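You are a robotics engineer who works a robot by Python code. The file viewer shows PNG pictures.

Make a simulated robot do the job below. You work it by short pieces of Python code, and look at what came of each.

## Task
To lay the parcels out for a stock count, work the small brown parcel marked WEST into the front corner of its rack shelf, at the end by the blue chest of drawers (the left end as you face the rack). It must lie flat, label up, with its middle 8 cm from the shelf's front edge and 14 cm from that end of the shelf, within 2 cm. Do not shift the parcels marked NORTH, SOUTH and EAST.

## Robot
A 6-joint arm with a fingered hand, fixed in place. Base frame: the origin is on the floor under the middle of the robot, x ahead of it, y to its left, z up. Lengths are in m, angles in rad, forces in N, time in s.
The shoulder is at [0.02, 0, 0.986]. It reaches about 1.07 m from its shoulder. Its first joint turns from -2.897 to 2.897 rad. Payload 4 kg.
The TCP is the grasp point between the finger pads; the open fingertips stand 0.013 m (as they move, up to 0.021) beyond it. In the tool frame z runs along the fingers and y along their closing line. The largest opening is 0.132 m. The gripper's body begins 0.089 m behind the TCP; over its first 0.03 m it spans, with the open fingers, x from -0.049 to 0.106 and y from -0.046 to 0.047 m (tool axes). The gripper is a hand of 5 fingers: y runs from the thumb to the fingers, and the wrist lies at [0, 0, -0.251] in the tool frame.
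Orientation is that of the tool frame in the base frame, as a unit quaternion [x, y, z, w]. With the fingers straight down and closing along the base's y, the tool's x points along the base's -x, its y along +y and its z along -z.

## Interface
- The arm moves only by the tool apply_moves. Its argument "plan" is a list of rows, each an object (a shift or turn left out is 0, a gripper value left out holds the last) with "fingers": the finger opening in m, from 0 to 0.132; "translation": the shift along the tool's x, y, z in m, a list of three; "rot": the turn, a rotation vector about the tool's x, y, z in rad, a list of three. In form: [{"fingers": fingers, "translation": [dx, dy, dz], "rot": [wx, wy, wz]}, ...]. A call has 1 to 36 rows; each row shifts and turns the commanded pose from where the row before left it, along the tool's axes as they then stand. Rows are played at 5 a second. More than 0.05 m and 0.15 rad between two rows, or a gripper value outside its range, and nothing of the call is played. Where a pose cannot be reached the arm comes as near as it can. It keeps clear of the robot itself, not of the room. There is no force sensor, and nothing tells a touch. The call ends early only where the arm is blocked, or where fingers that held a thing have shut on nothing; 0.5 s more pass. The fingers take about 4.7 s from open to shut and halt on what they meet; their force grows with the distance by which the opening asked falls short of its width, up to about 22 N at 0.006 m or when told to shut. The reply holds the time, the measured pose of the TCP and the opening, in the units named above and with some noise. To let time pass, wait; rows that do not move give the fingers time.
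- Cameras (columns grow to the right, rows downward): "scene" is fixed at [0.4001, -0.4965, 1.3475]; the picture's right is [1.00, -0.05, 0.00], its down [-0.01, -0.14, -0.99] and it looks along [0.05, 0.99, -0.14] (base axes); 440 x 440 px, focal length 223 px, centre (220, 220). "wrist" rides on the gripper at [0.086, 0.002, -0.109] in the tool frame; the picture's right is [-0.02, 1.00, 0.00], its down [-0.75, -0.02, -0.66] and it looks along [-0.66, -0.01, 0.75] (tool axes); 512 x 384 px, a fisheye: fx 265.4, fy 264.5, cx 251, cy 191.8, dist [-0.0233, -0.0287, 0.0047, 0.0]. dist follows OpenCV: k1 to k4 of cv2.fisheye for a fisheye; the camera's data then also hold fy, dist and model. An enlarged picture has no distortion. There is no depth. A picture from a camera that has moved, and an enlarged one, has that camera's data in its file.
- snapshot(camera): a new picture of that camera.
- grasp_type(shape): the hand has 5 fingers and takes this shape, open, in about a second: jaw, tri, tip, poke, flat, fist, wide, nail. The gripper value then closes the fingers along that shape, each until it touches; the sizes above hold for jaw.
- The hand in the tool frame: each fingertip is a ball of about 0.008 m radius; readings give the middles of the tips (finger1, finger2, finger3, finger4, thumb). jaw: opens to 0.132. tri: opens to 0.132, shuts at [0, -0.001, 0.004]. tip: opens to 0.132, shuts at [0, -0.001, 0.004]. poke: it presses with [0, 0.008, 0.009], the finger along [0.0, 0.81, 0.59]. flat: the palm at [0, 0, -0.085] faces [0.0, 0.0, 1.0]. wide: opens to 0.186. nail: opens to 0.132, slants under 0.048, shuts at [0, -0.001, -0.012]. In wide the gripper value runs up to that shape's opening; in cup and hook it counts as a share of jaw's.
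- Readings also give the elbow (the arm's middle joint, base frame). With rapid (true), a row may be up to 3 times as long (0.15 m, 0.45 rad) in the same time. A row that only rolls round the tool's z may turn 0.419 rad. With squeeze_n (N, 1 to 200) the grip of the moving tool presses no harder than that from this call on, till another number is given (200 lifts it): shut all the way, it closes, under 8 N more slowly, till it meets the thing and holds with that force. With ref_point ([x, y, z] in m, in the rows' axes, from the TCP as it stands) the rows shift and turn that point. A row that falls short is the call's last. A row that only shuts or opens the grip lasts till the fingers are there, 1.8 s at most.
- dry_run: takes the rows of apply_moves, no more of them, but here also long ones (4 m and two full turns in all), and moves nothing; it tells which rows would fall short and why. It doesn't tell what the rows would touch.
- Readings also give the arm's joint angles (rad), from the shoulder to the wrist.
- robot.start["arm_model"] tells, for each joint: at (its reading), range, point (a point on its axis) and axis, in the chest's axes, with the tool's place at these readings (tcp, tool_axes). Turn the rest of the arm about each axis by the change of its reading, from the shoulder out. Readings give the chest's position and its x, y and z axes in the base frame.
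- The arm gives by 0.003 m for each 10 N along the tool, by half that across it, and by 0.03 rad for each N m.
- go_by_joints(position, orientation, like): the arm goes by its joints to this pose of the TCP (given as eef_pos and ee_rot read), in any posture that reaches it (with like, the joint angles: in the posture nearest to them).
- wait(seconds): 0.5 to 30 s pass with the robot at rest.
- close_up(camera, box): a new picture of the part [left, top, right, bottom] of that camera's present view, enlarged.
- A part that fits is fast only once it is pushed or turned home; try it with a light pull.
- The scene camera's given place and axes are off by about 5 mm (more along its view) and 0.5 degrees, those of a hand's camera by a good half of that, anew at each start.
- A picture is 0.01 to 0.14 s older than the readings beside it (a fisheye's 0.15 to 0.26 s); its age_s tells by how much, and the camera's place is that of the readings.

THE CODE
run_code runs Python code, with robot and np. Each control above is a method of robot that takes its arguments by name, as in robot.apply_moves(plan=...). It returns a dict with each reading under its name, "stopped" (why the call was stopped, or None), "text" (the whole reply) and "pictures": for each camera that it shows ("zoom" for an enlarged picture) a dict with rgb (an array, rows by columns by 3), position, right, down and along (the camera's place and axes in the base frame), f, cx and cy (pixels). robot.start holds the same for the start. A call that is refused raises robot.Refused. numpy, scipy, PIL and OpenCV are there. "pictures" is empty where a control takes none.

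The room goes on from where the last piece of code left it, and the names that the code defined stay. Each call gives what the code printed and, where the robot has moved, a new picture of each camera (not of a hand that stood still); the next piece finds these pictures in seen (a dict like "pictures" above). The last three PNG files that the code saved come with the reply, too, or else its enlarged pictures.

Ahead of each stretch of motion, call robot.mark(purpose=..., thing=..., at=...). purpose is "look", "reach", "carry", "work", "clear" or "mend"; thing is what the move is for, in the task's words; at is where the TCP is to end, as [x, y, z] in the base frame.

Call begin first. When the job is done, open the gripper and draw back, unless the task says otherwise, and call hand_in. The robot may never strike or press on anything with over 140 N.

Request:
begin()

```text
The code runs in /workdir/runs/start0.
time: 0.0
eef_pos: [0.2608, 0.5695, 0.9732]
ee_rot: [0.0, 1.0, -0.001, -0.001]
grip_width: 0.1318
shape: jaw
fingertips: [[0.035, 0.0737, 0.0051], [0.0119, 0.0739, 0.0053], [-0.0112, 0.0742, 0.0051], [-0.0363, 0.0739, 0.0047], [0.0012, -0.0759, 0.0033]]
joint angles: [-1.169, 0.572, 0.0, 1.454, -0.003, 1.115, -0.398]
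elbow: [0.1297, 0.257, 1.3461]
chest position: [0.0002, -0.0012, 0.9852]
chest axes: [[1.0, 0.0, 0.0], [0.0, 1.0, 0.0], [0.0, 0.0, 1.0]]
at 0 s; pictures: scene, wrist
```

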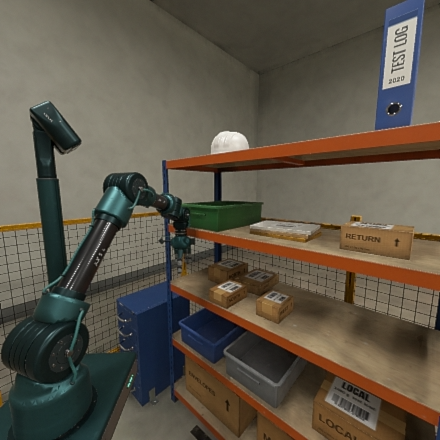

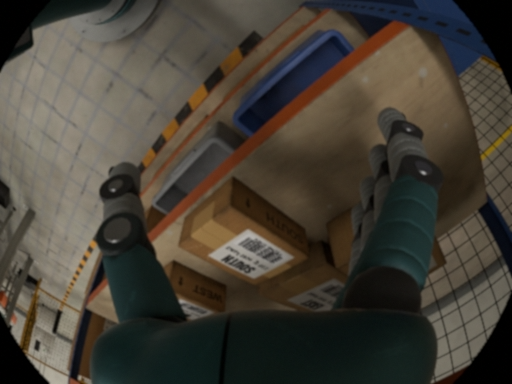

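```python
import json
s=robot.start
for k,v in s.items():
    if k not in('pictures','text'): print(k,v)
for k,p in s['pictures'].items():
    print(k,{a:b for a,b in p.items() if a!='rgb'})
z=robot.close_up(camera='scene',box=[150,220,310,380])
print({a:b for a,b in z['pictures']['zoom'].items() if a!='rgb'}, z['pictures']['zoom']['rgb'].shape)
z2=robot.close_up(camera='scene',box=[200,240,300,340])
```

```text
stopped None
time 0.0
eef_pos [0.2608, 0.5695, 0.9732]
ee_rot [0.0, 1.0, -0.001, -0.001]
grip_width 0.1318
shape jaw
fingertips [[0.035, 0.0737, 0.0051], [0.0119, 0.0739, 0.0053], [-0.0112, 0.0742, 0.0051], [-0.0363, 0.0739, 0.0047], [0.0012, -0.0759, 0.0033]]
joint angles [-1.169, 0.572, 0.0, 1.454, -0.003, 1.115, -0.398]
elbow [0.1297, 0.257, 1.3461]
chest position [0.0002, -0.0012, 0.9852]
chest axes [[1.0, 0.0, 0.0], [0.0, 1.0, 0.0], [0.0, 0.0, 1.0]]
arm_model {'at': [-1.16972, 0.57212, 0.0, 1.45438, -0.00349, 1.11527, -0.39776], 'range': [[-2.86234, 2.86234], [-1.46608, 2.05949], [0.0, 0.0], [0.03491, 2.56563], [-1.46608, 1.46608], [-2.00713, 2.00713], [-3.00197, 3.00197]], 'point': [[0.02, 0.0, -0.1761], [0.02, 0.0, 0.0], [0.0488, 0.068, 0.1147], [0.1294, 0.2579, 0.3605], [0.2321, 0.5001, 0.2765], [0.2613, 0.5697, 0.2395], [0.2612, 0.5697, 0.1695]], 'axis': [[0.0, 0.0, -1.0], [-0.9206, 0.3905, 0.0], [0.0, 0.0, 0.0], [-0.9206, 0.3905, 0.0], [-0.1719, -0.4052, -0.8979], [-0.9218, 0.3876, 0.0015], [-0.0015, 0.0005, -1.0]], 'slides': [False, False, False, False, False, False, False], 'tcp': [0.2609, 0.5698, -0.0119], 'tool_axes': [[-1.0, 0.0002, 0.0015], [0.0002, 1.0, 0.0005], [-0.0015, 0.0005, -1.0]]}
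scene {'position': array([ 0.4001, -0.4965,  1.3475]), 'right': array([ 0.9989, -0.0477,  0.    ]), 'down': array([-0.0066, -0.1387, -0.9903]), 'along': array([ 0.0472,  0.9892, -0.1389]), 'f': 222.8, 'cx': 220.0, 'cy': 220.0, 'age_s': 0.134}
wrist {'position': array([0.1757, 0.5717, 1.0834]), 'right': array([2.050e-02, 9.998e-01, 5.000e-04]), 'down': array([ 0.7544, -0.0158,  0.6562]), 'along': array([ 0.6562, -0.0131, -0.7546]), 'f': 265.4, 'cx': 251.0, 'cy': 191.8, 'fy': 264.5, 'dist': array([-0.0233, -0.0287,  0.0047,  0.    ]), 'model': 'fisheye', 'age_s': 0.186}
{'position': array([ 0.4001, -0.4965,  1.3475]), 'right': array([ 0.9989, -0.0477,  0.    ]), 'down': array([-0.0066, -0.1387, -0.9903]), 'along': array([ 0.0472,  0.9892, -0.1389]), 'f': 612.6, 'cx': 192.5, 'cy': 0.0, 'age_s': 0.134} (440, 440, 3)
at 0 s; pictures: 002_zoom.png, 003_zoom.png
```

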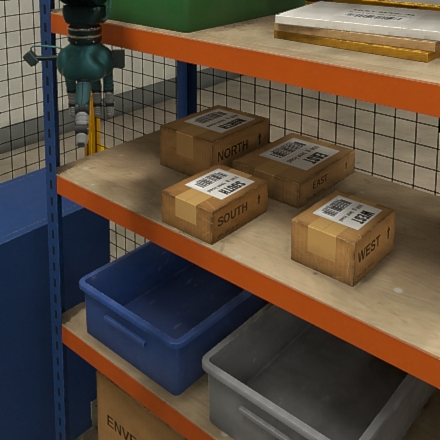

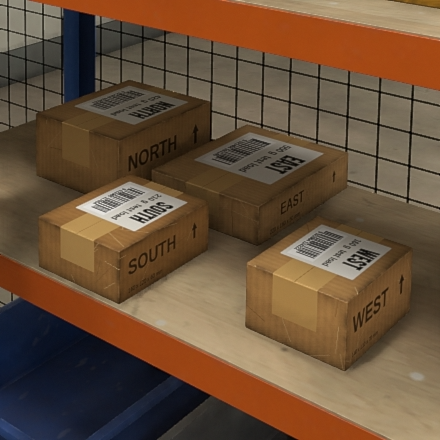

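```python
from PIL import Image
import os
Z={}
def zoom(name,cam,box,scale=2):
    r=robot.close_up(camera=cam,box=box)
    p=r['pictures']['zoom']; Z[name]=p
    im=Image.fromarray(p['rgb']); im=im.resize((im.width*scale,im.height*scale),Image.LANCZOS); im.save(name+'.png')
    print(name,p['rgb'].shape,{a:b for a,b in p.items() if a!='rgb'})
    return p
zoom('s_corner','scene',[150,245,230,325])
zoom('s_west','scene',[236,268,310,342])
zoom('s_rack','scene',[140,140,440,440])
print(os.getcwd(),os.listdir('.'))
```

```text
s_corner (440, 440, 3) {'position': array([ 0.4001, -0.4965,  1.3475]), 'right': array([ 0.9989, -0.0477,  0.    ]), 'down': array([-0.0066, -0.1387, -0.9903]), 'along': array([ 0.0472,  0.9892, -0.1389]), 'f': 1225.2, 'cx': 385.0, 'cy': -137.5, 'age_s': 0.134}
s_west (440, 440, 3) {'position': array([ 0.4001, -0.4965,  1.3475]), 'right': array([ 0.9989, -0.0477,  0.    ]), 'down': array([-0.0066, -0.1387, -0.9903]), 'along': array([ 0.0472,  0.9892, -0.1389]), 'f': 1324.5, 'cx': -95.1, 'cy': -285.4, 'age_s': 0.134}
s_rack (440, 440, 3) {'position': array([ 0.4001, -0.4965,  1.3475]), 'right': array([ 0.9989, -0.0477,  0.    ]), 'down': array([-0.0066, -0.1387, -0.9903]), 'along': array([ 0.0472,  0.9892, -0.1389]), 'f': 326.7, 'cx': 117.3, 'cy': 117.3, 'age_s': 0.134}
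/workdir/runs/start0 ['now.json', '.link', 's_corner.png', 's_rack.png', '.new', '.mark', '.shown', 'printed.txt', 'pics', 's_west.png']
at 0 s; pictures: s_corner.png, s_west.png, s_rack.png
```

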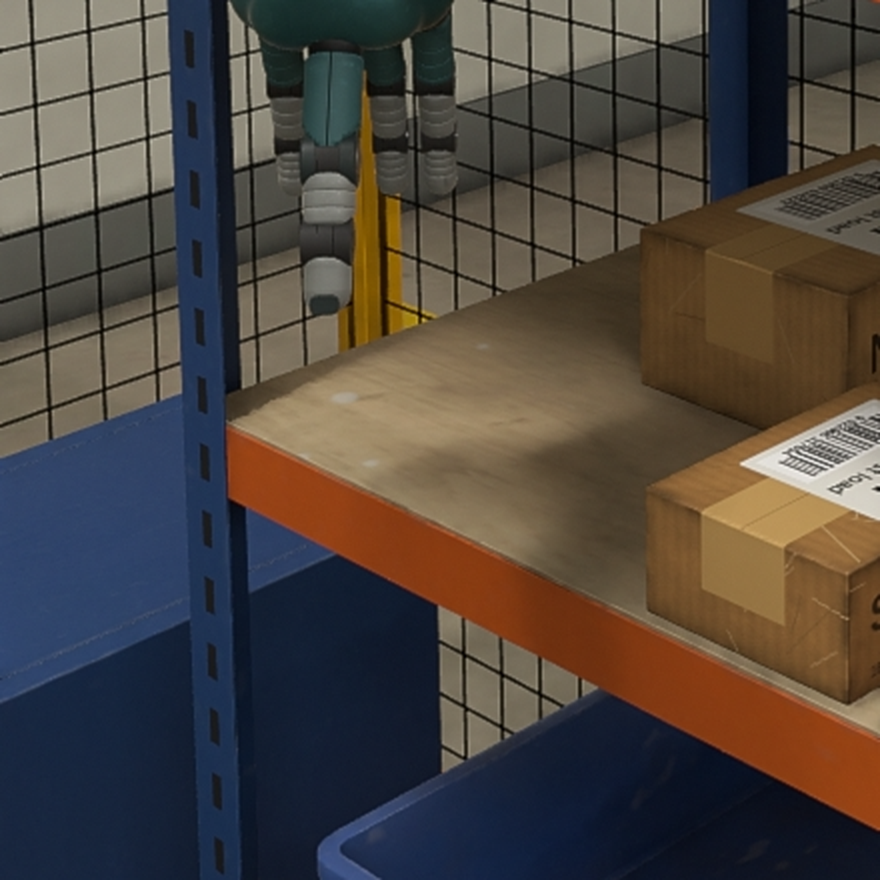

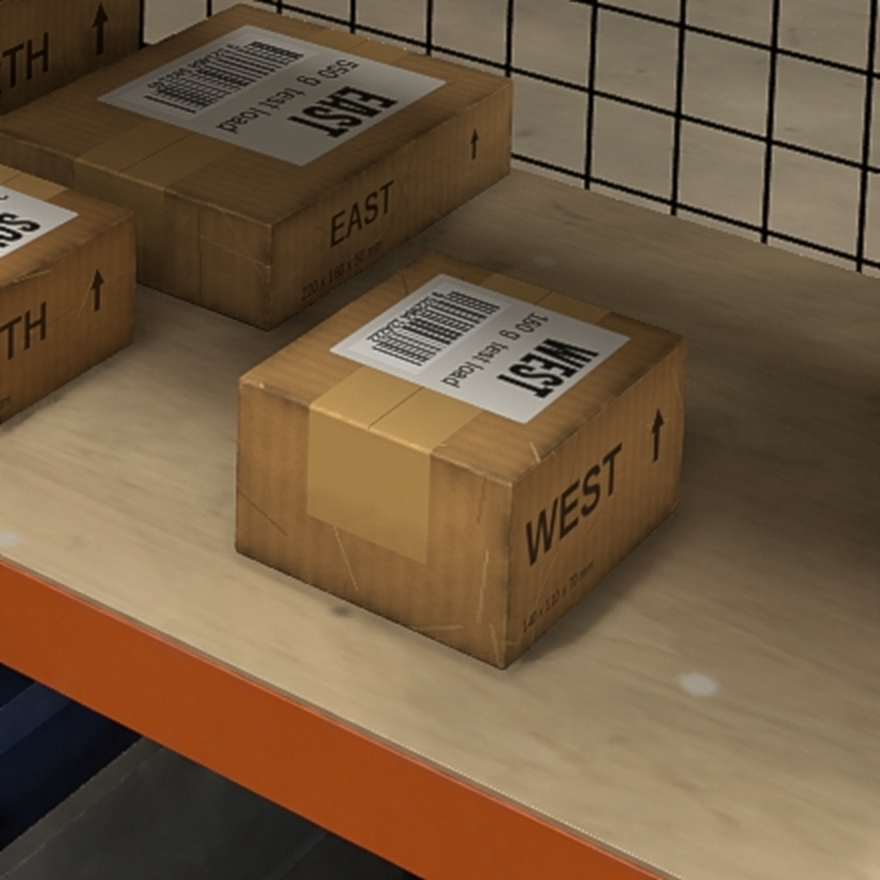

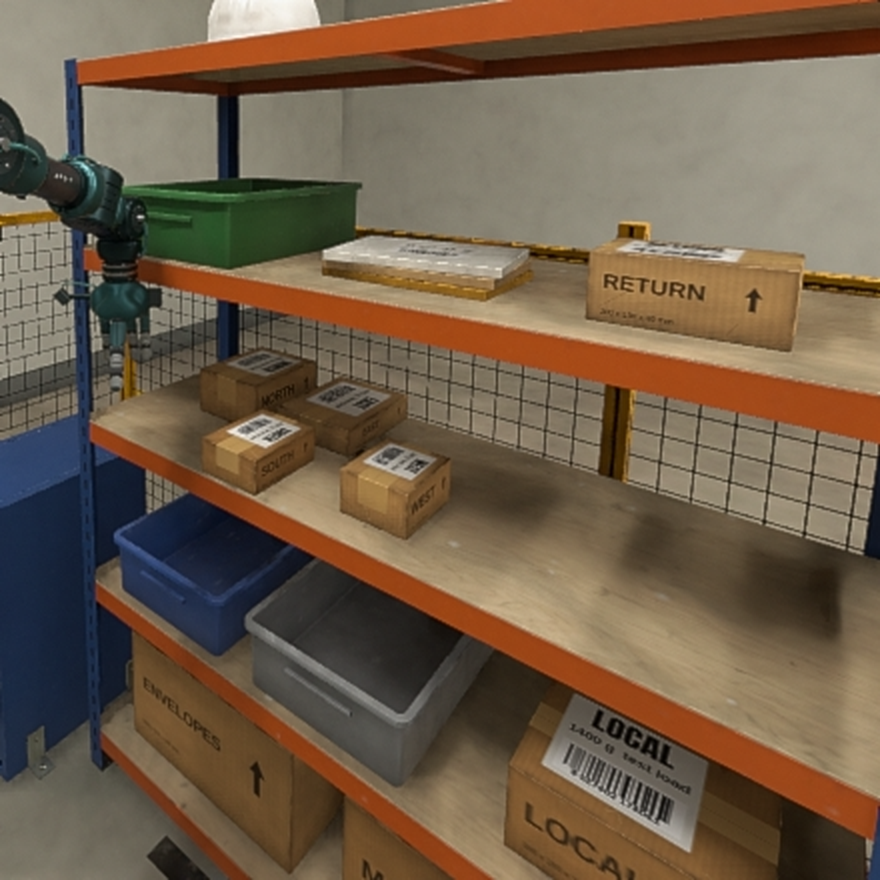

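```python
zoom('w_corner','wrist',[330,0,490,120])
zoom('w_parc','wrist',[140,160,380,340])
zoom('w_all','wrist',[60,0,500,330])
```

```text
w_corner (512, 512, 3) {'position': array([0.1757, 0.5717, 1.0834]), 'right': array([2.050e-02, 9.998e-01, 5.000e-04]), 'down': array([ 0.7544, -0.0158,  0.6562]), 'along': array([ 0.6562, -0.0131, -0.7546]), 'f': 275.9, 'cx': -79.8, 'cy': 591.4, 'age_s': 0.186}
w_parc (512, 512, 3) {'position': array([0.1757, 0.5717, 1.0834]), 'right': array([2.050e-02, 9.998e-01, 5.000e-04]), 'down': array([ 0.7544, -0.0158,  0.6562]), 'along': array([ 0.6562, -0.0131, -0.7546]), 'f': 450.2, 'cx': 232.4, 'cy': 124.5, 'age_s': 0.186}
w_all (512, 512, 3) {'position': array([0.1757, 0.5717, 1.0834]), 'right': array([2.050e-02, 9.998e-01, 5.000e-04]), 'down': array([ 0.7544, -0.0158,  0.6562]), 'along': array([ 0.6562, -0.0131, -0.7546]), 'f': 119.4, 'cx': 255.8, 'cy': 255.8, 'age_s': 0.186}
at 0 s; pictures: w_corner.png, w_parc.png, w_all.png
```

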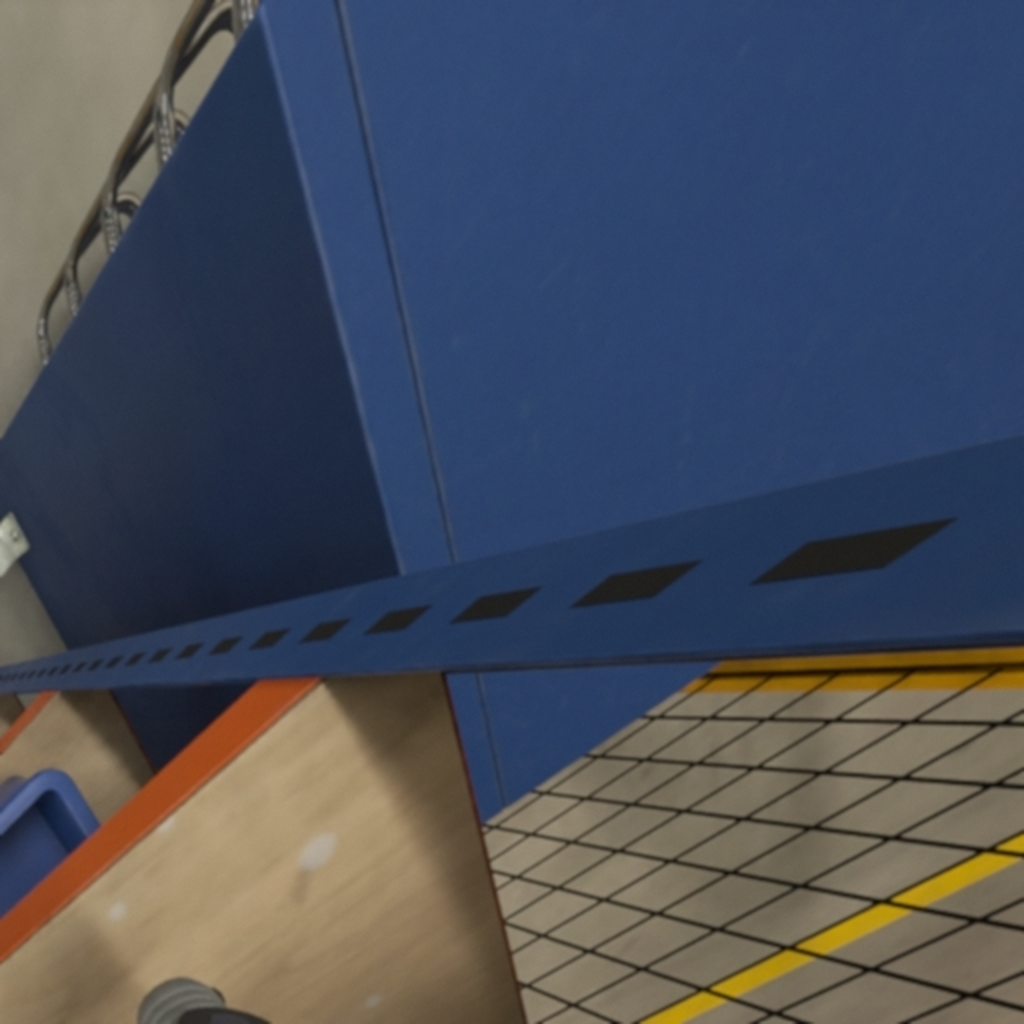

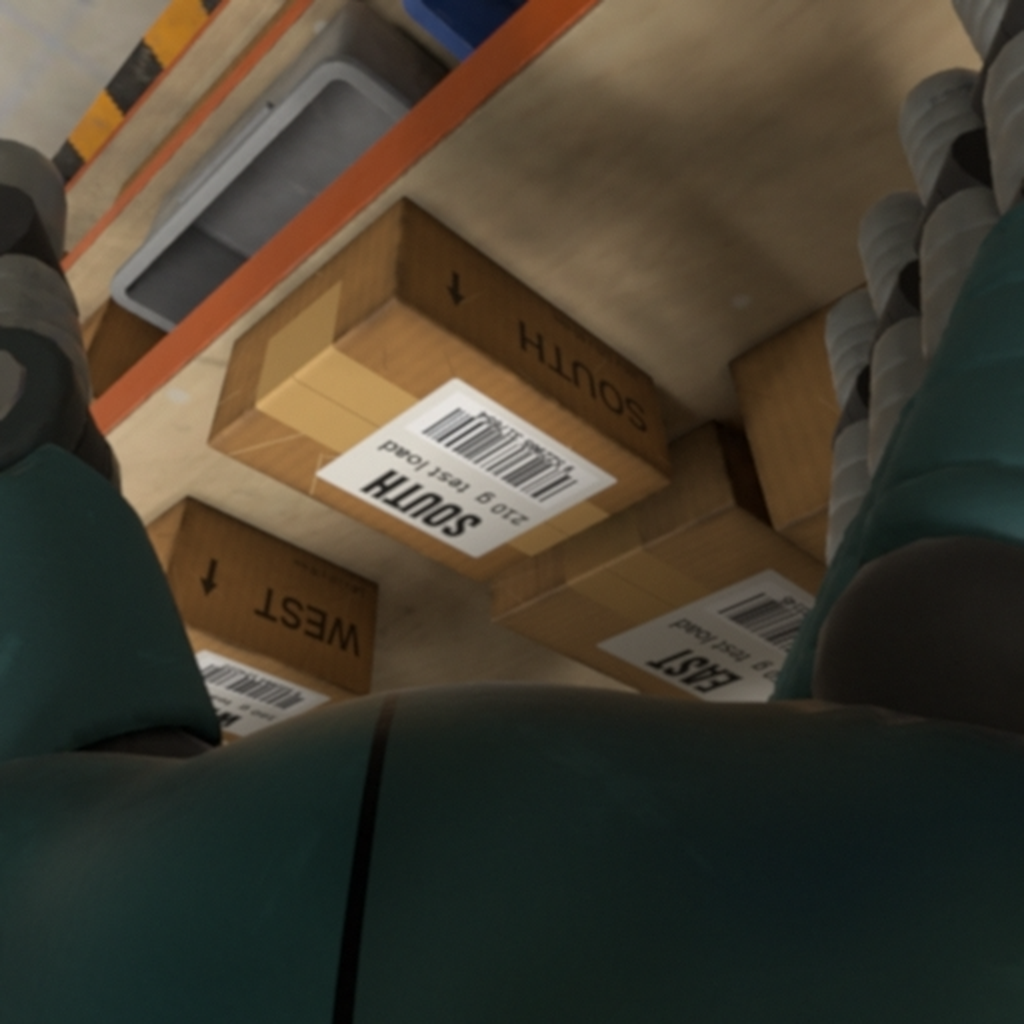

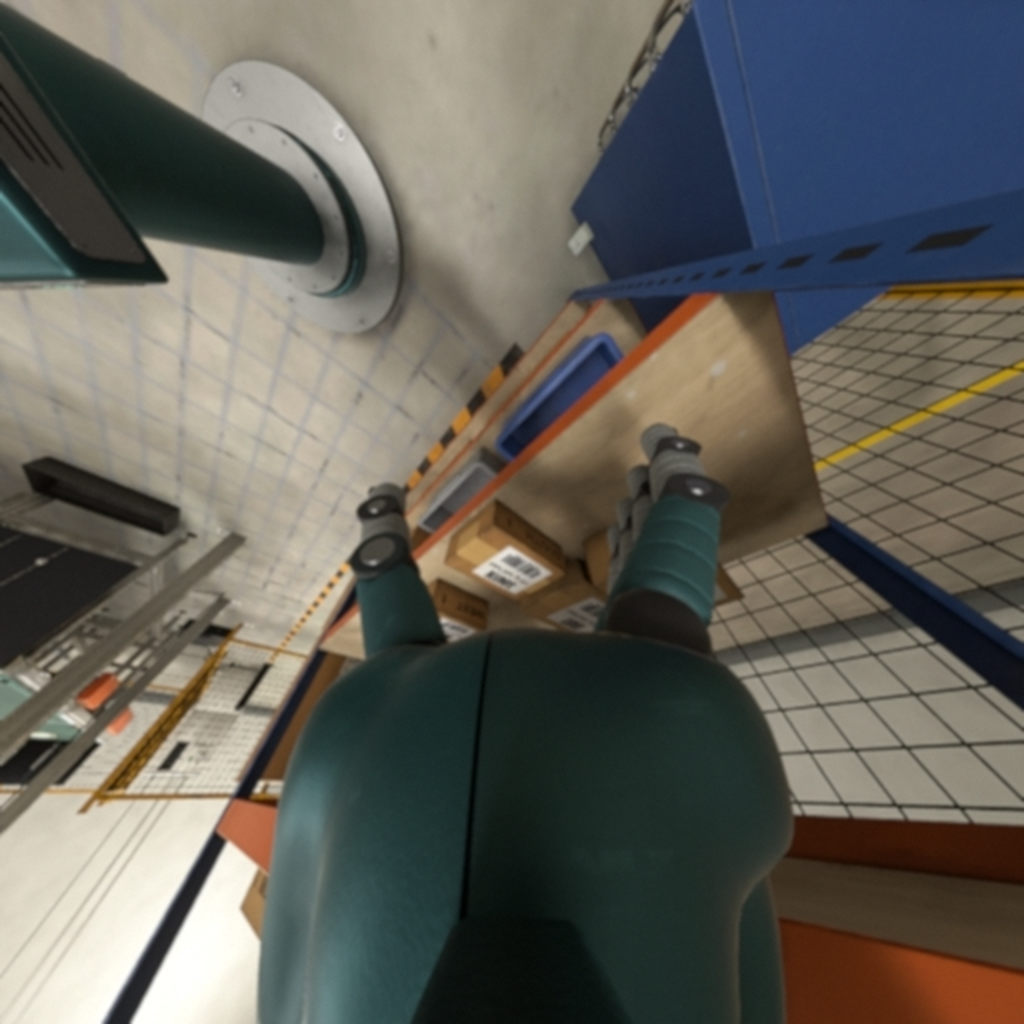

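```python
np.set_printoptions(precision=4,suppress=True)
def ray(p,u,v,s=2):
    d=p['along']+p['right']*(u/s-p['cx'])/p['f']+p['down']*(v/s-p['cy'])/p['f']
    return np.array(p['position']),d/np.linalg.norm(d)
def tri(*rs):
    A=np.zeros((3,3));b=np.zeros(3)
    for o,d in rs:
        M=np.eye(3)-np.outer(d,d);A+=M;b+=M@o
    x=np.linalg.solve(A,b)
    return x,[round(float(np.linalg.norm(np.cross(x-o,d))),4) for o,d in rs]
def onz(r,z):
    o,d=r;return o+d*(z-o[2])/d[2]
pairs={'spot1':(('s_corner',344,398),('w_corner',318,851)),
'spot2':(('s_corner',372,463),('w_corner',117,912)),
'spot3':(('s_corner',482,346),('w_corner',373,1001)),
'S_flb':(('s_corner',648,611),('w_parc',405,197)),
'S_flt':(('s_corner',647,488),('w_parc',397,297)),
'S_frt':(('s_corner',848,573),('w_parc',208,443)),
'S_frb':(('s_corner',846,704),('w_parc',234,343)),
'S_lab':(('s_corner',741,464),('w_parc',456,378)),
'spot4':(('s_west',8,540),('w_parc',178,395)),
'W_flb':(('s_west',236,551),('w_parc',188,497))}
for k,pp in pairs.items():
    print(k,*tri(*[ray(Z[n],u,v) for n,u,v in pp]))
```

```text
spot1 [0.2295 0.7844 0.7993] [0.0007, 0.0007]
spot2 [0.2536 0.7025 0.7989] [0.0004, 0.0004]
spot3 [0.2996 0.8499 0.8009] [0.0005, 0.0005]
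S_flb [0.3949 0.5434 0.7988] [0.0003, 0.0003]
S_flt [0.3945 0.5436 0.8569] [0.0001, 0.0001]
S_frt [0.4777 0.4601 0.8565] [0.0008, 0.0008]
S_frb [0.4776 0.4595 0.7994] [0.0001, 0.0001]
S_lab [0.4371 0.5632 0.8579] [0.0005, 0.0005]
spot4 [0.5179 0.424  0.7969] [0.0007, 0.0007]
W_flb [0.6016 0.4105 0.7986] [0.0002, 0.0002]
at 0 s; pictures: none, as the robot has not moved
```

```python
zs=0.799
def P(n,u,v,z=zs): return onz(ray(Z[n],u,v),z)
print('front edge')
fe=[P('s_corner',228,421),P('s_corner',880,740),P('s_west',0,556),P('s_west',660,880),P('s_rack',870,792),P('w_corner',322,678),P('w_corner',0,962),P('w_parc',601,0),P('w_parc',106,433)]
for a in fe: print(a)
print('left edge')
le=[P('s_corner',240,391),P('s_corner',640,241),P('w_corner',442,673),P('w_corner',523,1023),P('w_all',826,524)]
for a in le: print(a)
print('WEST')
Wb=[P('s_west',236,551),P('s_west',504,669),P('s_west',679,509),P('w_parc',188,497),P('w_parc',378,584)]
for a in Wb: print(a)
Wt=[P('s_west',u,v,zs+0.07) for u,v in [(239,377),(512,484),(687,336),(433,251)]]
for a in Wt: print(a)
print([np.linalg.norm(Wt[i]-Wt[i-1]) for i in range(4)],np.linalg.norm(Wb[0]-Wb[1]),np.linalg.norm(Wb[2]-Wb[1]))
zoom('s_up','scene',[150,190,250,290])
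zoom('s_up2','scene',[240,210,340,310])
zoom('s_grp','scene',[200,250,280,330])
```

```text
front edge
[0.1708 0.7571 0.799 ]
[0.4893 0.4321 0.799 ]
[0.5138 0.411  0.799 ]
[0.6933 0.2264 0.799 ]
[ 0.9649 -0.0368  0.799 ]
[0.1723 0.7552 0.799 ]
[0.2764 0.6507 0.799 ]
[0.3126 0.615  0.799 ]
[0.5433 0.3817 0.799 ]
left edge
[0.1707 0.7964 0.799 ]
[0.3888 1.023  0.799 ]
[0.1718 0.7999 0.799 ]
[0.3152 0.9417 0.799 ]
[0.4611 1.0862 0.799 ]
WEST
[0.6016 0.4101 0.799 ]
[0.6786 0.3337 0.799 ]
[0.7764 0.4305 0.799 ]
[0.6006 0.4108 0.799 ]
[0.6965 0.5074 0.799 ]
[0.6006 0.4075 0.869 ]
[0.6777 0.3303 0.869 ]
[0.7763 0.4306 0.869 ]
[0.7006 0.5063 0.869 ]
[np.float64(0.14054208705070284), np.float64(0.10914468042584737), np.float64(0.1406525440460118), np.float64(0.10707213984704483)] 0.10847542446733363 0.137624428192071
s_up (440, 440, 3) {'position': array([ 0.4001, -0.4965,  1.3475]), 'right': array([ 0.9989, -0.0477,  0.    ]), 'down': array([-0.0066, -0.1387, -0.9903]), 'along': array([ 0.0472,  0.9892, -0.1389]), 'f': 980.1, 'cx': 308.0, 'cy': 132.0, 'age_s': 0.134}
s_up2 (440, 440, 3) {'position': array([ 0.4001, -0.4965,  1.3475]), 'right': array([ 0.9989, -0.0477,  0.    ]), 'down': array([-0.0066, -0.1387, -0.9903]), 'along': array([ 0.0472,  0.9892, -0.1389]), 'f': 980.1, 'cx': -88.0, 'cy': 44.0, 'age_s': 0.134}
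s_grp (440, 440, 3) {'position': array([ 0.4001, -0.4965,  1.3475]), 'right': array([ 0.9989, -0.0477,  0.    ]), 'down': array([-0.0066, -0.1387, -0.9903]), 'along': array([ 0.0472,  0.9892, -0.1389]), 'f': 1225.2, 'cx': 110.0, 'cy': -165.0, 'age_s': 0.134}
at 0 s; pictures: s_up.png, s_up2.png, s_grp.png
```

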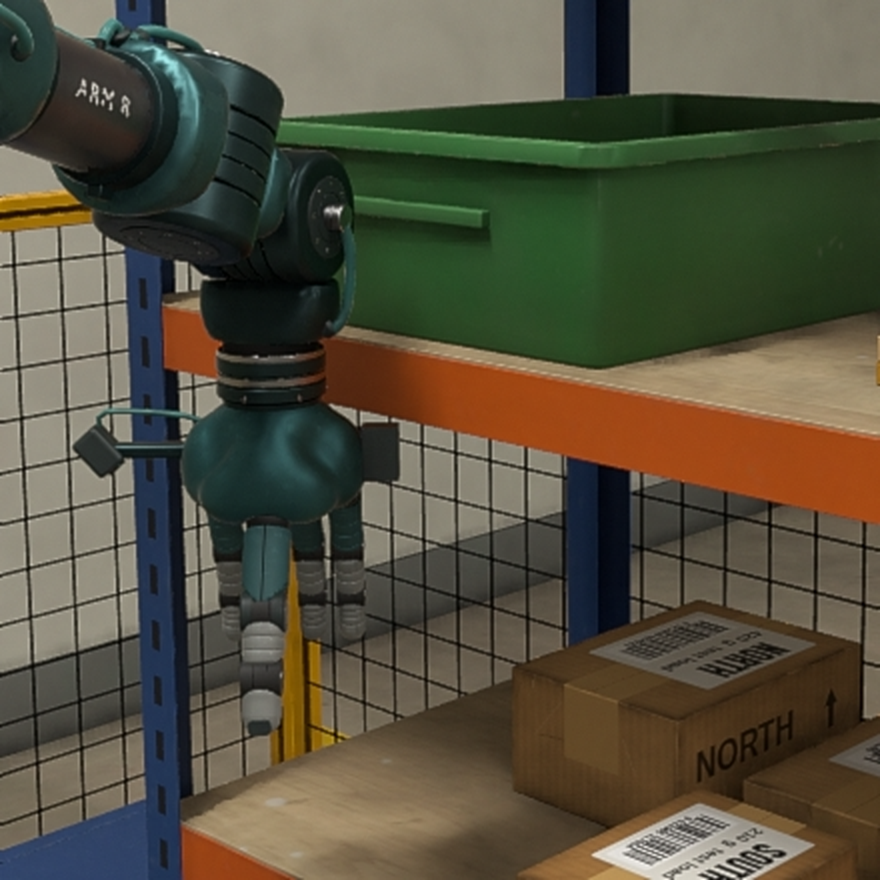

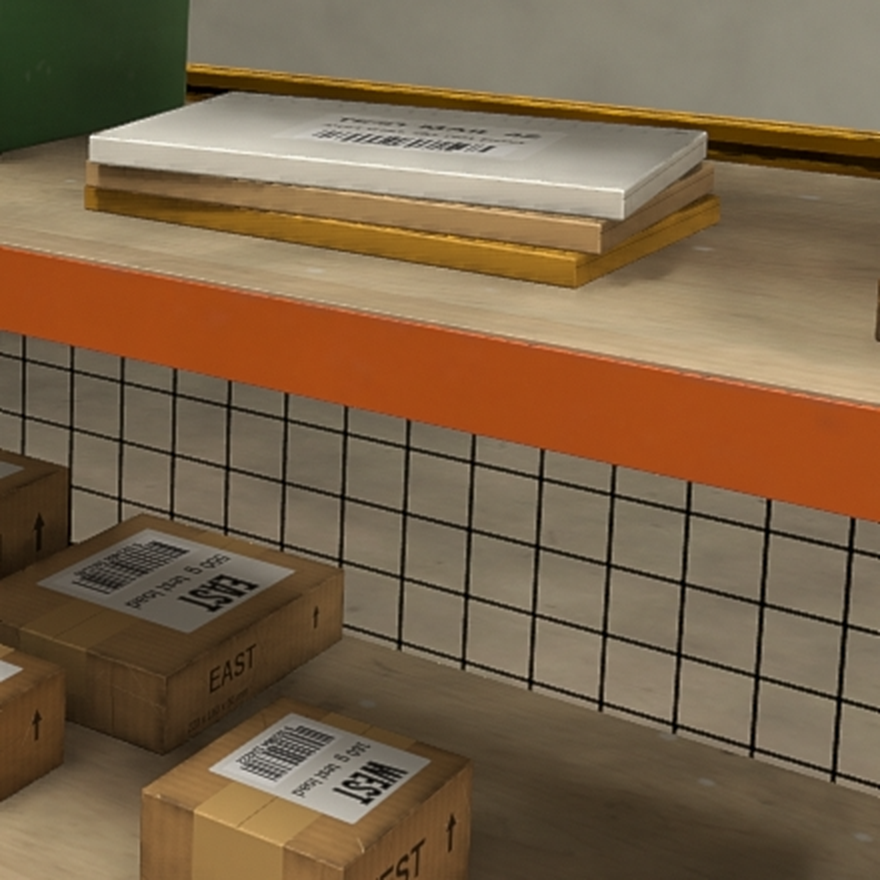

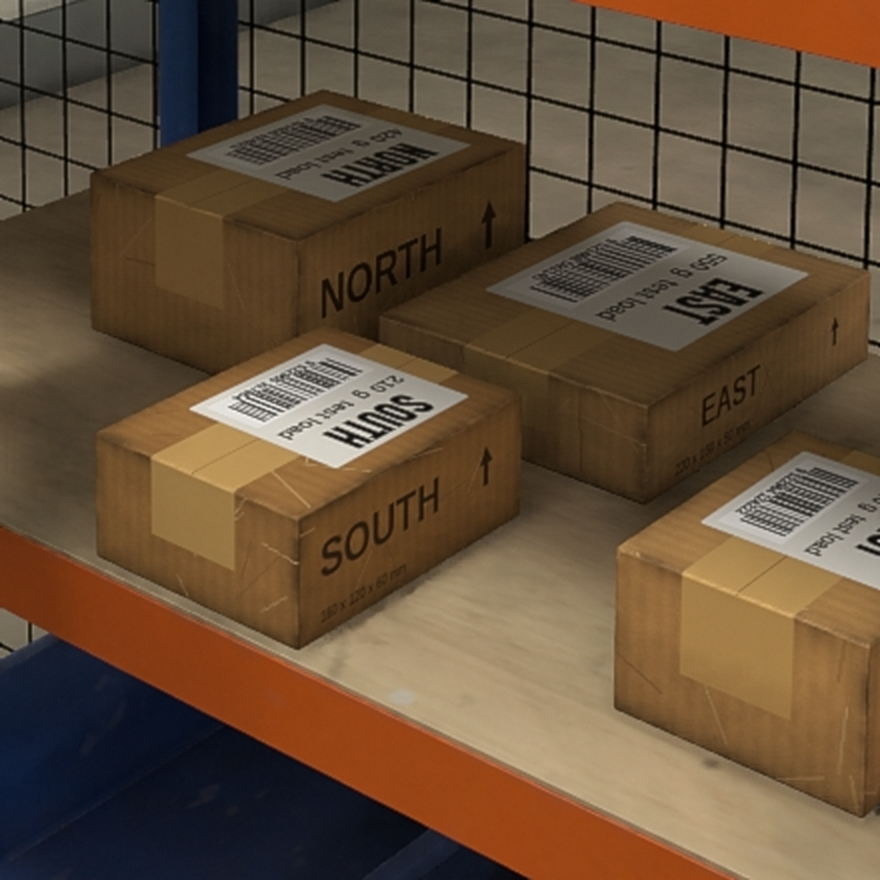

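```python
A=np.array([1,-1,0])/2**.5; B=np.array([1,1,0])/2**.5; U=np.array([0,0,1.])
a0,b0=-0.4434,0.6555
def rk(p): return np.array([p@A-a0,p@B-b0,p[2]])
def bs(a,b,z): return A*(a+a0)+B*(b+b0)+U*z
def onb(r,b):
    o,d=r;return o+d*(b+b0-o@B)/(d@B)
print('upper beam',[rk(onb(ray(Z[n],u,v),0)) for n,u,v in [('s_up',165,308),('s_up',165,369),('s_up',879,437),('s_up',879,523),('s_up2',0,246),('s_up2',0,331),('s_up2',879,406),('s_up2',879,522)]])
print('WEST',[rk(w) for w in Wt],rk(np.mean(Wt,0)))
print('SOUTH',[rk(P('s_grp',u,v,zs+.06)) for u,v in [(96,433),(299,518),(520,396),(326,326)]])
print('EAST',[rk(P('s_grp',u,v,zs+.05)) for u,v in [(380,313),(648,406),(869,269),(612,202)]])
print('NORTH b',rk(P('s_grp',93,328)),[rk(P('s_grp',u,v,zs+.09)) for u,v in [(91,172),(298,240),(528,141),(324,90)]])
print('green bin',rk(P('s_up',600,368,1.18)))
zoom('w_f','wrist',[310,90,480,320])
zoom('w_t','wrist',[70,150,230,340])
zoom('s_arm','scene',[0,140,260,400])
```

```text
upper beam [array([0.0289, 0.    , 1.145 ]), array([0.0267, 0.    , 1.1049]), array([0.5808, 0.    , 1.1463]), array([0.5817, 0.    , 1.1064]), array([0.5315, 0.    , 1.1459]), array([0.5321, 0.    , 1.1049]), array([ 0.9078, -0.    ,  1.1464]), array([0.9106, 0.    , 1.1057])]
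WEST [array([0.5799, 0.0574, 0.869 ]), array([0.6891, 0.0573, 0.869 ]), array([0.6878, 0.1979, 0.869 ]), array([0.5808, 0.1979, 0.869 ])] [0.6344 0.1276 0.869 ]
SOUTH [array([0.3407, 0.0046, 0.859 ]), array([0.4588, 0.0056, 0.859 ]), array([0.4584, 0.1631, 0.859 ]), array([0.341 , 0.1644, 0.859 ])]
EAST [array([0.3357, 0.2137, 0.849 ]), array([0.4961, 0.2125, 0.849 ]), array([0.4922, 0.4355, 0.849 ]), array([0.3345, 0.4288, 0.849 ])]
NORTH b [0.1569 0.1847 0.799 ] [array([0.1572, 0.1837, 0.889 ]), array([0.3065, 0.1832, 0.889 ]), array([0.3044, 0.3871, 0.889 ]), array([0.1583, 0.3813, 0.889 ])]
green bin [ 0.4936 -0.092   1.18  ]
w_f (512, 512, 3) {'position': array([0.1757, 0.5717, 1.0834]), 'right': array([0.0205, 0.9998, 0.0005]), 'down': array([ 0.7544, -0.0158,  0.6562]), 'along': array([ 0.6562, -0.0131, -0.7546]), 'f': 349.1, 'cx': -46.5, 'cy': 216.7, 'age_s': 0.186}
w_t (512, 512, 3) {'position': array([0.1757, 0.5717, 1.0834]), 'right': array([0.0205, 0.9998, 0.0005]), 'down': array([ 0.7544, -0.0158,  0.6562]), 'along': array([ 0.6562, -0.0131, -0.7546]), 'f': 500.4, 'cx': 527.9, 'cy': 97.6, 'age_s': 0.186}
s_arm (440, 440, 3) {'position': array([ 0.4001, -0.4965,  1.3475]), 'right': array([ 0.9989, -0.0477,  0.    ]), 'down': array([-0.0066, -0.1387, -0.9903]), 'along': array([ 0.0472,  0.9892, -0.1389]), 'f': 377.0, 'cx': 372.3, 'cy': 135.4, 'age_s': 0.134}
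at 0 s; pictures: w_f.png, w_t.png, s_arm.png
```

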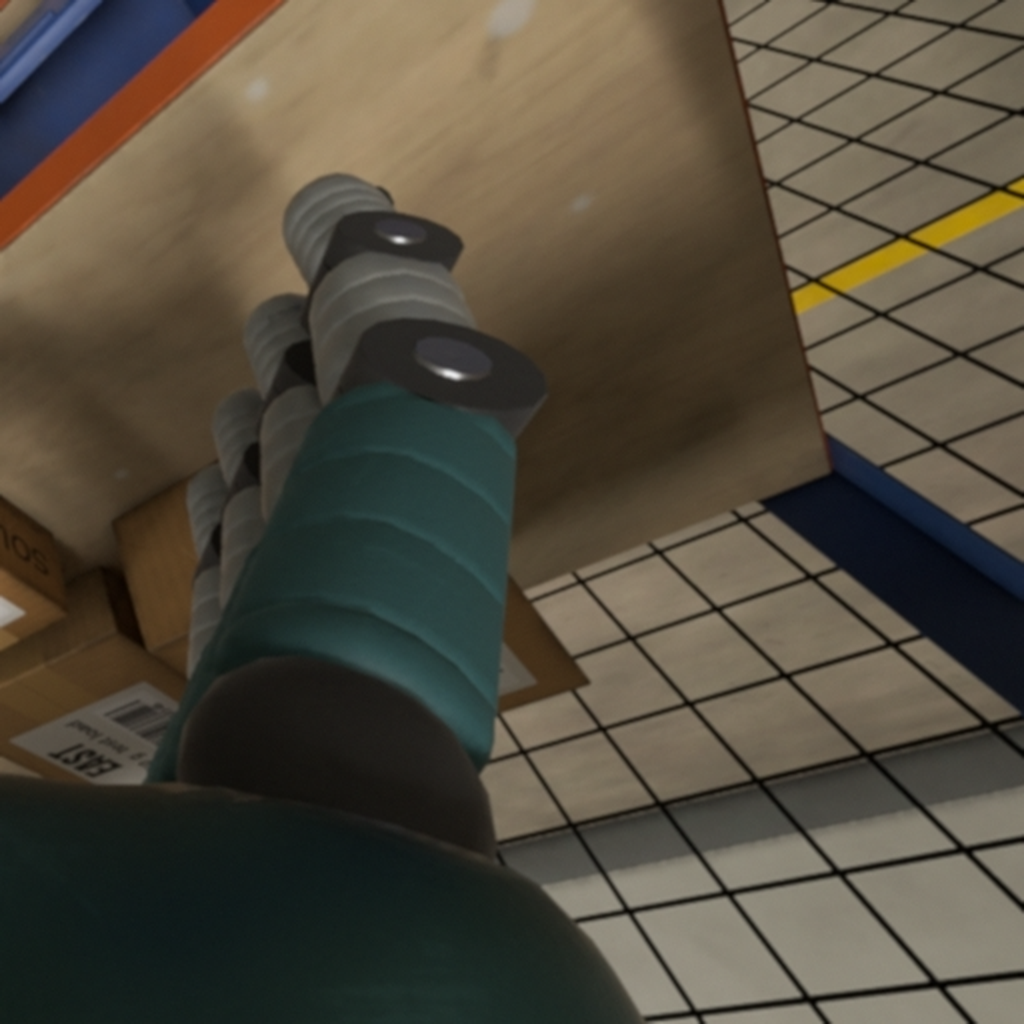

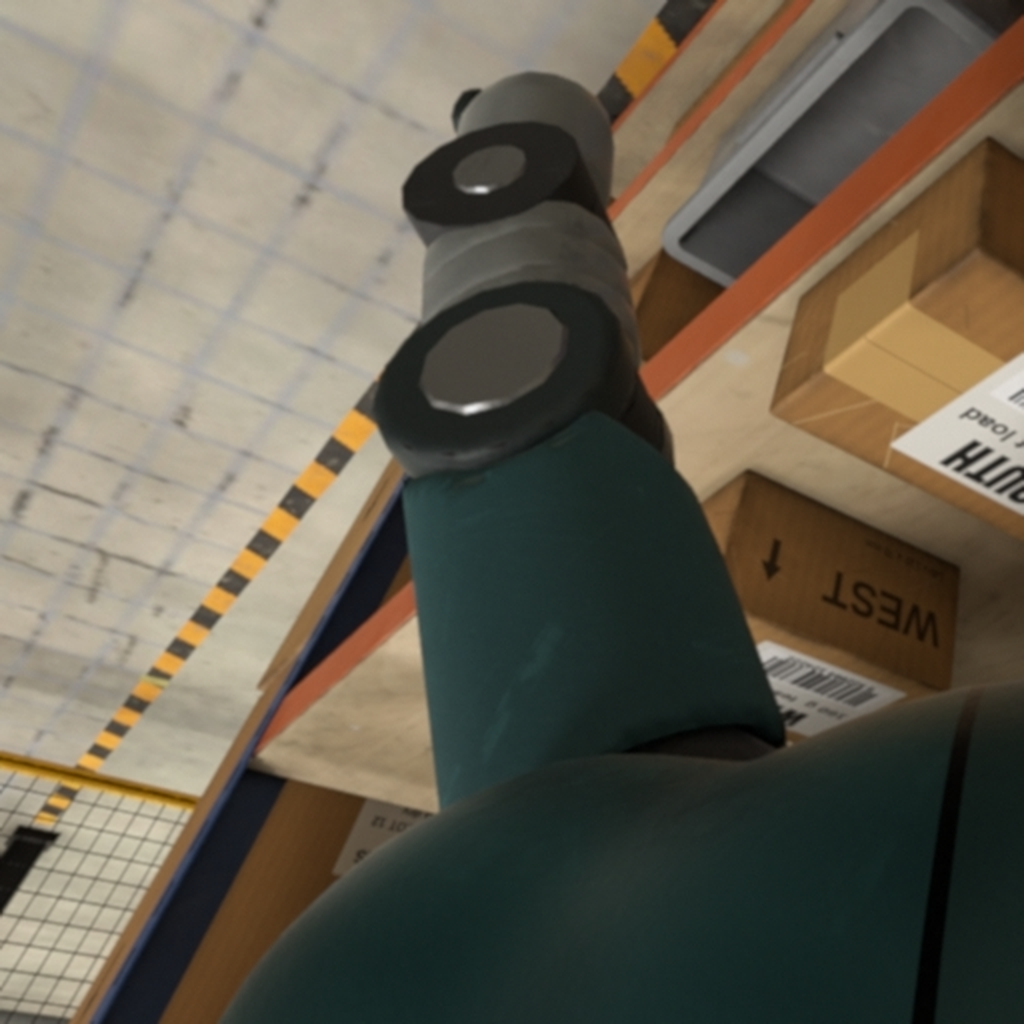

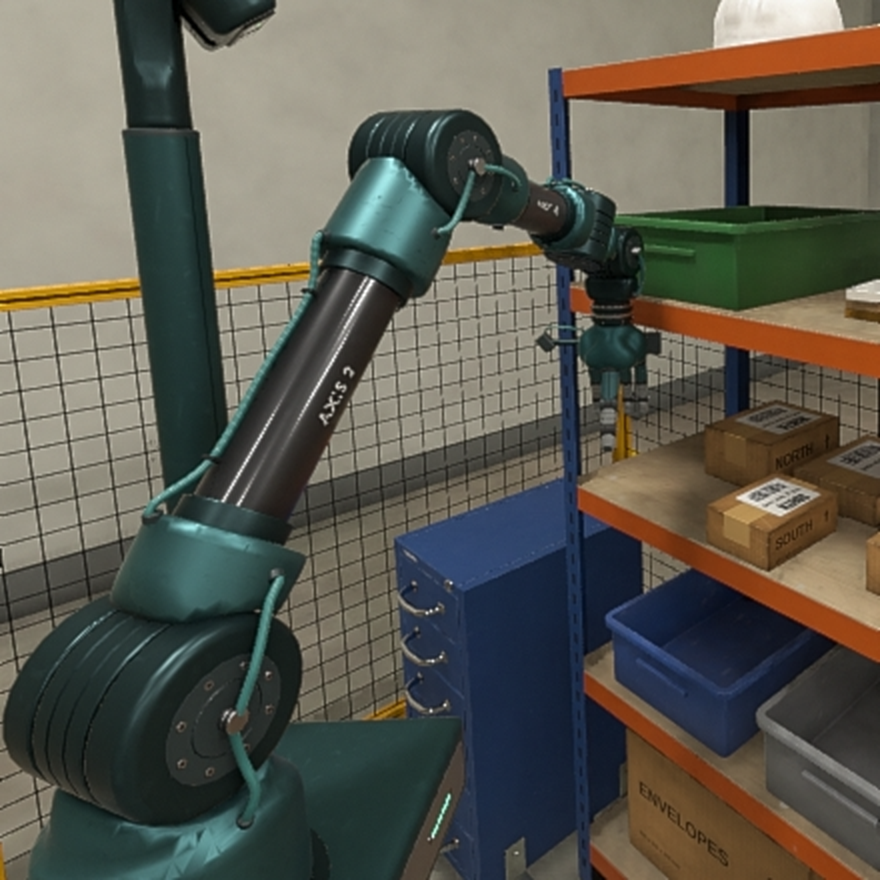

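```python
from scipy.spatial.transform import Rotation as Ro, Slerp
from scipy.optimize import least_squares
p0=np.array(s['eef_pos']);R0=Ro.from_quat(s['ee_rot']).as_matrix()
def tool_on_x(n,u,v,x):
    o,d=ray(Z[n],u,v);o=R0.T@(o-p0);d=R0.T@d
    return o+d*(x-o[0])/d[0]
for nm,a in dict(dip=('w_f',400,231,.044),pip=('w_f',454,357,.045),pip_out=('w_f',546,385,.045),mcp=('w_f',335,790,.046),tip=('w_t',490,167,.011),tmp=('w_t',493,355,.013),tmp_in=('w_t',622,335,.012),tbase_in=('w_t',783,735,.004)).items(): print(nm,tool_on_x(*a))
print('green bin',rk(P('s_up',600,368,1.146)))
am=s['arm_model'];ch=np.array([0,0,0.9855])
def fk(q,full=False):
    Rm=np.eye(3);t=np.zeros(3);pts=[];axs=[]
    for i in range(7):
        ax=np.array(am['axis'][i]);pt=np.array(am['point'][i])
        pts.append(Rm@pt+t+ch);axs.append(Rm@ax)
        if np.linalg.norm(ax)<.5: continue
        Ri=Ro.from_rotvec(ax/np.linalg.norm(ax)*(q[i]-am['at'][i])).as_matrix()
        t=t+Rm@(pt-Ri@pt);Rm=Rm@Ri
    p=Rm@np.array(am['tcp'])+t+ch;R=Rm@np.array(am['tool_axes']).T
    return (p,R,pts,axs) if full else (p,R)
idx=[0,1,3,4,5,6];rg=np.array(am['range'])[idx]
def ik(p,R,q0):
    def f(x):
        q=np.zeros(7);q[idx]=x;pp,RR=fk(q)
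        return np.r_[pp-p,0.3*Ro.from_matrix(R.T@RR).as_rotvec()]
    r=least_squares(f,np.clip(np.array(q0)[idx],rg[:,0]+1e-4,rg[:,1]-1e-4),bounds=(rg[:,0],rg[:,1]))
    q=np.zeros(7);q[idx]=r.x;return q,np.linalg.norm(r.fun)
def Rt(th,up):
    th=np.radians(th);z=B*np.sin(th)-U*np.cos(th);x=(B*np.cos(th)+U*np.sin(th))*up
    return np.c_[x,np.cross(z,x),z]
print('start',rk(p0),'shoulder',rk(np.array([.02,0,.986])))
for up in(1,-1):
  for th in (35,45,55,65,75):
    for nm,pp in (('g',bs(.634,.12,.84)),('lift',bs(.40,.08,.93)),('p',bs(.14,.072,.84))):
        q,e=ik(pp,Rt(th,up),[-.6,.6,0,1.7,0,0,1.57*up]);_,_,pts,_=fk(q,True)
        print(up,th,nm,q,round(e,4),'wr',rk(pts[5]),'j4',rk(pts[4]),'el',rk(pts[3]))
```

```text
dip [ 0.044   0.0656 -0.0243]
pip [ 0.045   0.0547 -0.0539]
pip_out [ 0.045   0.0604 -0.0586]
mcp [ 0.046   0.0241 -0.0945]
tip [ 0.011  -0.0666 -0.0181]
tmp [ 0.013  -0.0524 -0.0487]
tmp_in [ 0.012  -0.0415 -0.0456]
tbase_in [ 0.004  -0.0206 -0.0794]
green bin [0.3752 0.0362 1.146 ]
start [ 0.2251 -0.0684  0.9732] shoulder [ 0.4575 -0.6414  0.986 ]
1 35 g [-0.4842  0.8186  0.      1.5293 -0.1745  0.2014  1.3569] 0.0 wr [ 0.634  -0.0242  1.0459] j4 [ 0.6304 -0.0849  1.104 ] el [ 0.5643 -0.2979  1.2668]
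1 35 lift [-0.8941  0.587   0.      1.7064  0.0641  0.2398  1.6448] 0.0 wr [ 0.4    -0.0642  1.1359] j4 [ 0.4014 -0.1273  1.1914] el [ 0.4266 -0.3576  1.3418]
1 35 p [-1.3344  0.8422  0.      1.4824  0.3154  0.2655  1.95  ] 0.0 wr [ 0.14   -0.0722  1.0459] j4 [ 0.1481 -0.1355  1.1006] el [ 0.2665 -0.329   1.2582]
1 45 g [-0.4606  0.8082  0.      1.6611 -0.2284 -0.084   1.3176] 0.0 wr [ 0.634  -0.0578  1.0178] j4 [ 0.6357 -0.1122  1.0818] el [ 0.5714 -0.3033  1.2705]
1 45 lift [-0.9038  0.5681  0.      1.8444  0.0837 -0.0526  1.6592] 0.0 wr [ 0.4    -0.0978  1.1078] j4 [ 0.3996 -0.154   1.1702] el [ 0.4246 -0.3646  1.3471]
1 45 p [-1.3737  0.838   0.      1.6032  0.4032  0.0061  2.009 ] 0.0 wr [ 0.14   -0.1058  1.0178] j4 [ 0.1402 -0.1655  1.0769] el [ 0.255  -0.3377  1.2597]
1 55 g [-0.4344  0.8275  0.      1.7605 -0.3057 -0.3604  1.253 ] 0.0 wr [ 0.634  -0.0859  0.9842] j4 [ 0.6433 -0.1342  1.0524] el [ 0.5821 -0.3013  1.2636]
1 55 lift [-0.9149  0.5778  0.      1.9577  0.1128 -0.3478  1.684 ] 0.0 wr [ 0.4    -0.1259  1.0742] j4 [ 0.3967 -0.1743  1.1429] el [ 0.4211 -0.3615  1.3444]
1 55 p [-1.4143  0.8638  0.      1.6914  0.5187 -0.2365  2.0992] 0.0 wr [ 0.14   -0.1339  0.9842] j4 [ 0.13   -0.1911  1.045 ] el [ 0.2387 -0.3405  1.2502]
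1 65 g [-0.404   0.8766  0.      1.8248 -0.4273 -0.6197  1.1443] 0.0 wr [ 0.634  -0.1078  0.9463] j4 [ 0.6542 -0.1511  1.0155] el [ 0.5973 -0.293   1.2454]
1 65 lift [-0.929   0.6167  0.      2.0432  0.1627 -0.6423  1.7299] 0.0 wr [ 0.4    -0.1478  1.0362] j4 [ 0.392  -0.1878  1.1098] el [ 0.4152 -0.3485  1.3332]
1 65 p [-1.4555  0.9206  0.      1.744   0.6762 -0.4523  2.2314] 0.0 wr [ 0.14   -0.1559  0.9462] j4 [ 0.1174 -0.2121  1.0045] el [ 0.2176 -0.3385  1.2287]
1 75 g [-0.3664  0.9586  0.      1.8483 -0.6342 -0.8455  0.9528] 0.0 wr [ 0.634  -0.1228  0.9051] j4 [ 0.6704 -0.1634  0.969 ] el [ 0.6184 -0.2802  1.2138]
1 75 lift [-0.9517  0.6845  0.      2.0967  0.2699 -0.9275  1.8321] 0.0 wr [ 0.4    -0.1628  0.9951] j4 [ 0.3826 -0.1947  1.0709] el [ 0.4048 -0.3269  1.3123]
1 75 p [-1.4944  1.0093  0.      1.7557  0.8892 -0.6268  2.4153] 0.0 wr [ 0.14   -0.1708  0.905 ] j4 [ 0.1031 -0.2281  0.9543] el [ 0.193  -0.3329  1.1935]
-1 35 g [-0.4842  0.8186  0.      1.5291 -0.1745  0.2016 -1.7846] 0.0 wr [ 0.634  -0.0241  1.046 ] j4 [ 0.6304 -0.0848  1.104 ] el [ 0.5643 -0.2979  1.2668]
-1 35 lift [-0.8941  0.587   0.      1.7062  0.0641  0.2399 -1.4969] 0.0 wr [ 0.4    -0.0642  1.136 ] j4 [ 0.4015 -0.1273  1.1914] el [ 0.4266 -0.3576  1.3418]
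-1 35 p [-1.3344  0.8422  0.      1.4822  0.3154  0.2656 -1.1917] 0.0 wr [ 0.14   -0.0722  1.046 ] j4 [ 0.1481 -0.1355  1.1007] el [ 0.2665 -0.329   1.2582]
-1 45 g [-0.4606  0.8082  0.      1.6609 -0.2284 -0.0838 -1.824 ] 0.0 wr [ 0.634  -0.0577  1.0178] j4 [ 0.6358 -0.1121  1.0819] el [ 0.5714 -0.3033  1.2705]
-1 45 lift [-0.9038  0.5681  0.      1.8442  0.0837 -0.0524 -1.4824] 0.0 wr [ 0.4    -0.0977  1.1078] j4 [ 0.3996 -0.154   1.1703] el [ 0.4247 -0.3646  1.3471]
-1 45 p [-1.3736  0.8379  0.      1.6031  0.4032  0.0062 -1.1327] 0.0 wr [ 0.14   -0.1057  1.0178] j4 [ 0.1402 -0.1655  1.0769] el [ 0.255  -0.3377  1.2597]
-1 55 g [-0.4344  0.8274  0.      1.7603 -0.3057 -0.3602 -1.8886] 0.0 wr [ 0.634  -0.0859  0.9842] j4 [ 0.6433 -0.1342  1.0524] el [ 0.5821 -0.3013  1.2636]
-1 55 lift [-0.9149  0.5778  0.      1.9576  0.1127 -0.3477 -1.4576] 0.0 wr [ 0.4    -0.1259  1.0742] j4 [ 0.3968 -0.1743  1.1429] el [ 0.4211 -0.3615  1.3444]
-1 55 p [-1.4143  0.8637  0.      1.6913  0.5186 -0.2364 -1.0425] 0.0 wr [ 0.14   -0.1339  0.9842] j4 [ 0.13   -0.1911  1.045 ] el [ 0.2388 -0.3405  1.2502]
-1 65 g [-0.404   0.8766  0.      1.8247 -0.4273 -0.6196 -1.9972] 0.0 wr [ 0.634  -0.1078  0.9463] j4 [ 0.6542 -0.151   1.0155] el [ 0.5973 -0.293   1.2454]
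-1 65 lift [-0.9289  0.6166  0.      2.0431  0.1626 -0.6422 -1.4118] 0.0 wr [ 0.4    -0.1478  1.0363] j4 [ 0.392  -0.1878  1.1098] el [ 0.4153 -0.3485  1.3332]
-1 65 p [-1.4555  0.9205  0.      1.744   0.6761 -0.4522 -0.9104] 0.0 wr [ 0.14   -0.1558  0.9463] j4 [ 0.1174 -0.2121  1.0045] el [ 0.2176 -0.3385  1.2287]
-1 75 g [-0.3664  0.9585  0.      1.8483 -0.6341 -0.8454 -2.1886] 0.0 wr [ 0.634  -0.1228  0.9051] j4 [ 0.6705 -0.1634  0.9691] el [ 0.6184 -0.2802  1.2138]
-1 75 lift [-0.9516  0.6844  0.      2.0967  0.2697 -0.9274 -1.3096] 0.0 wr [ 0.4    -0.1628  0.9951] j4 [ 0.3826 -0.1947  1.0709] el [ 0.4048 -0.327   1.3123]
-1 75 p [-1.4944  1.0091  0.      1.7557  0.8891 -0.6268 -0.7264] 0.0 wr [ 0.14   -0.1708  0.9051] j4 [ 0.1031 -0.2281  0.9544] el [ 0.193  -0.3329  1.1935]
at 0 s; pictures: none, as the robot has not moved
```

```python
def tool_on_y(n,u,v,y):
    o,d=ray(Z[n],u,v);o=R0.T@(o-p0);d=R0.T@d
    return o+d*(y-o[1])/d[1]
for nm,uv in dict(blk1=(399,423),blk2=(399,483),cam1=(73,448),cam2=(103,477),cable=(100,410),j7a=(200,300),j7b=(338,300),wtop=(310,150),body=(182,460)).items(): print(nm,tool_on_y('s_up',*uv,0))
robot.mark(purpose='reach',thing='small brown parcel marked WEST',at=bs(.634,.103,.852).tolist())
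r=robot.grasp_type(shape='wide');print(r['text'])
zoom('w_f2','wrist',[310,90,510,330])
zoom('w_t2','wrist',[20,130,230,345])
```

```text
blk1 [-0.0697  0.     -0.1367]
blk2 [-0.0693  0.     -0.1027]
cam1 [ 0.109   0.     -0.1242]
cam2 [ 0.0932  0.     -0.1077]
cable [ 0.0936  0.     -0.1454]
j7a [ 0.0375  0.     -0.2062]
j7b [-0.0374  0.     -0.2057]
wtop [-0.0237  0.     -0.288 ]
body [ 0.0498  0.     -0.1169]
time: 0.9
eef_pos: [0.2608, 0.5695, 0.9732]
ee_rot: [0.0, 1.0, -0.001, -0.001]
grip_width: 0.1829
shape: wide
fingertips: [[0.0347, 0.1, -0.0115], [0.0123, 0.1, -0.0116], [-0.0125, 0.1004, -0.0106], [-0.0348, 0.1, -0.011], [0.0001, -0.0998, -0.0143]]
joint angles: [-1.169, 0.572, 0.0, 1.454, -0.003, 1.115, -0.398]
elbow: [0.1297, 0.257, 1.3461]
chest position: [0.0002, -0.0012, 0.9852]
chest axes: [[1.0, 0.0, 0.0], [0.0, 1.0, 0.0], [0.0, 0.0, 1.0]]
w_f2 (512, 512, 3) {'position': array([0.1756, 0.5717, 1.0834]), 'right': array([0.0205, 0.9998, 0.0006]), 'down': array([ 0.7544, -0.0158,  0.6562]), 'along': array([ 0.6562, -0.013 , -0.7546]), 'f': 119.4, 'cx': 255.8, 'cy': 255.8, 'age_s': 0.185}
w_t2 (512, 512, 3) {'position': array([0.1756, 0.5717, 1.0834]), 'right': array([0.0205, 0.9998, 0.0006]), 'down': array([ 0.7544, -0.0158,  0.6562]), 'along': array([ 0.6562, -0.013 , -0.7546]), 'f': 314.0, 'cx': 537.0, 'cy': 132.5, 'age_s': 0.185}
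at 1 s; pictures: scene, wrist, w_f2.png, w_t2.png
```

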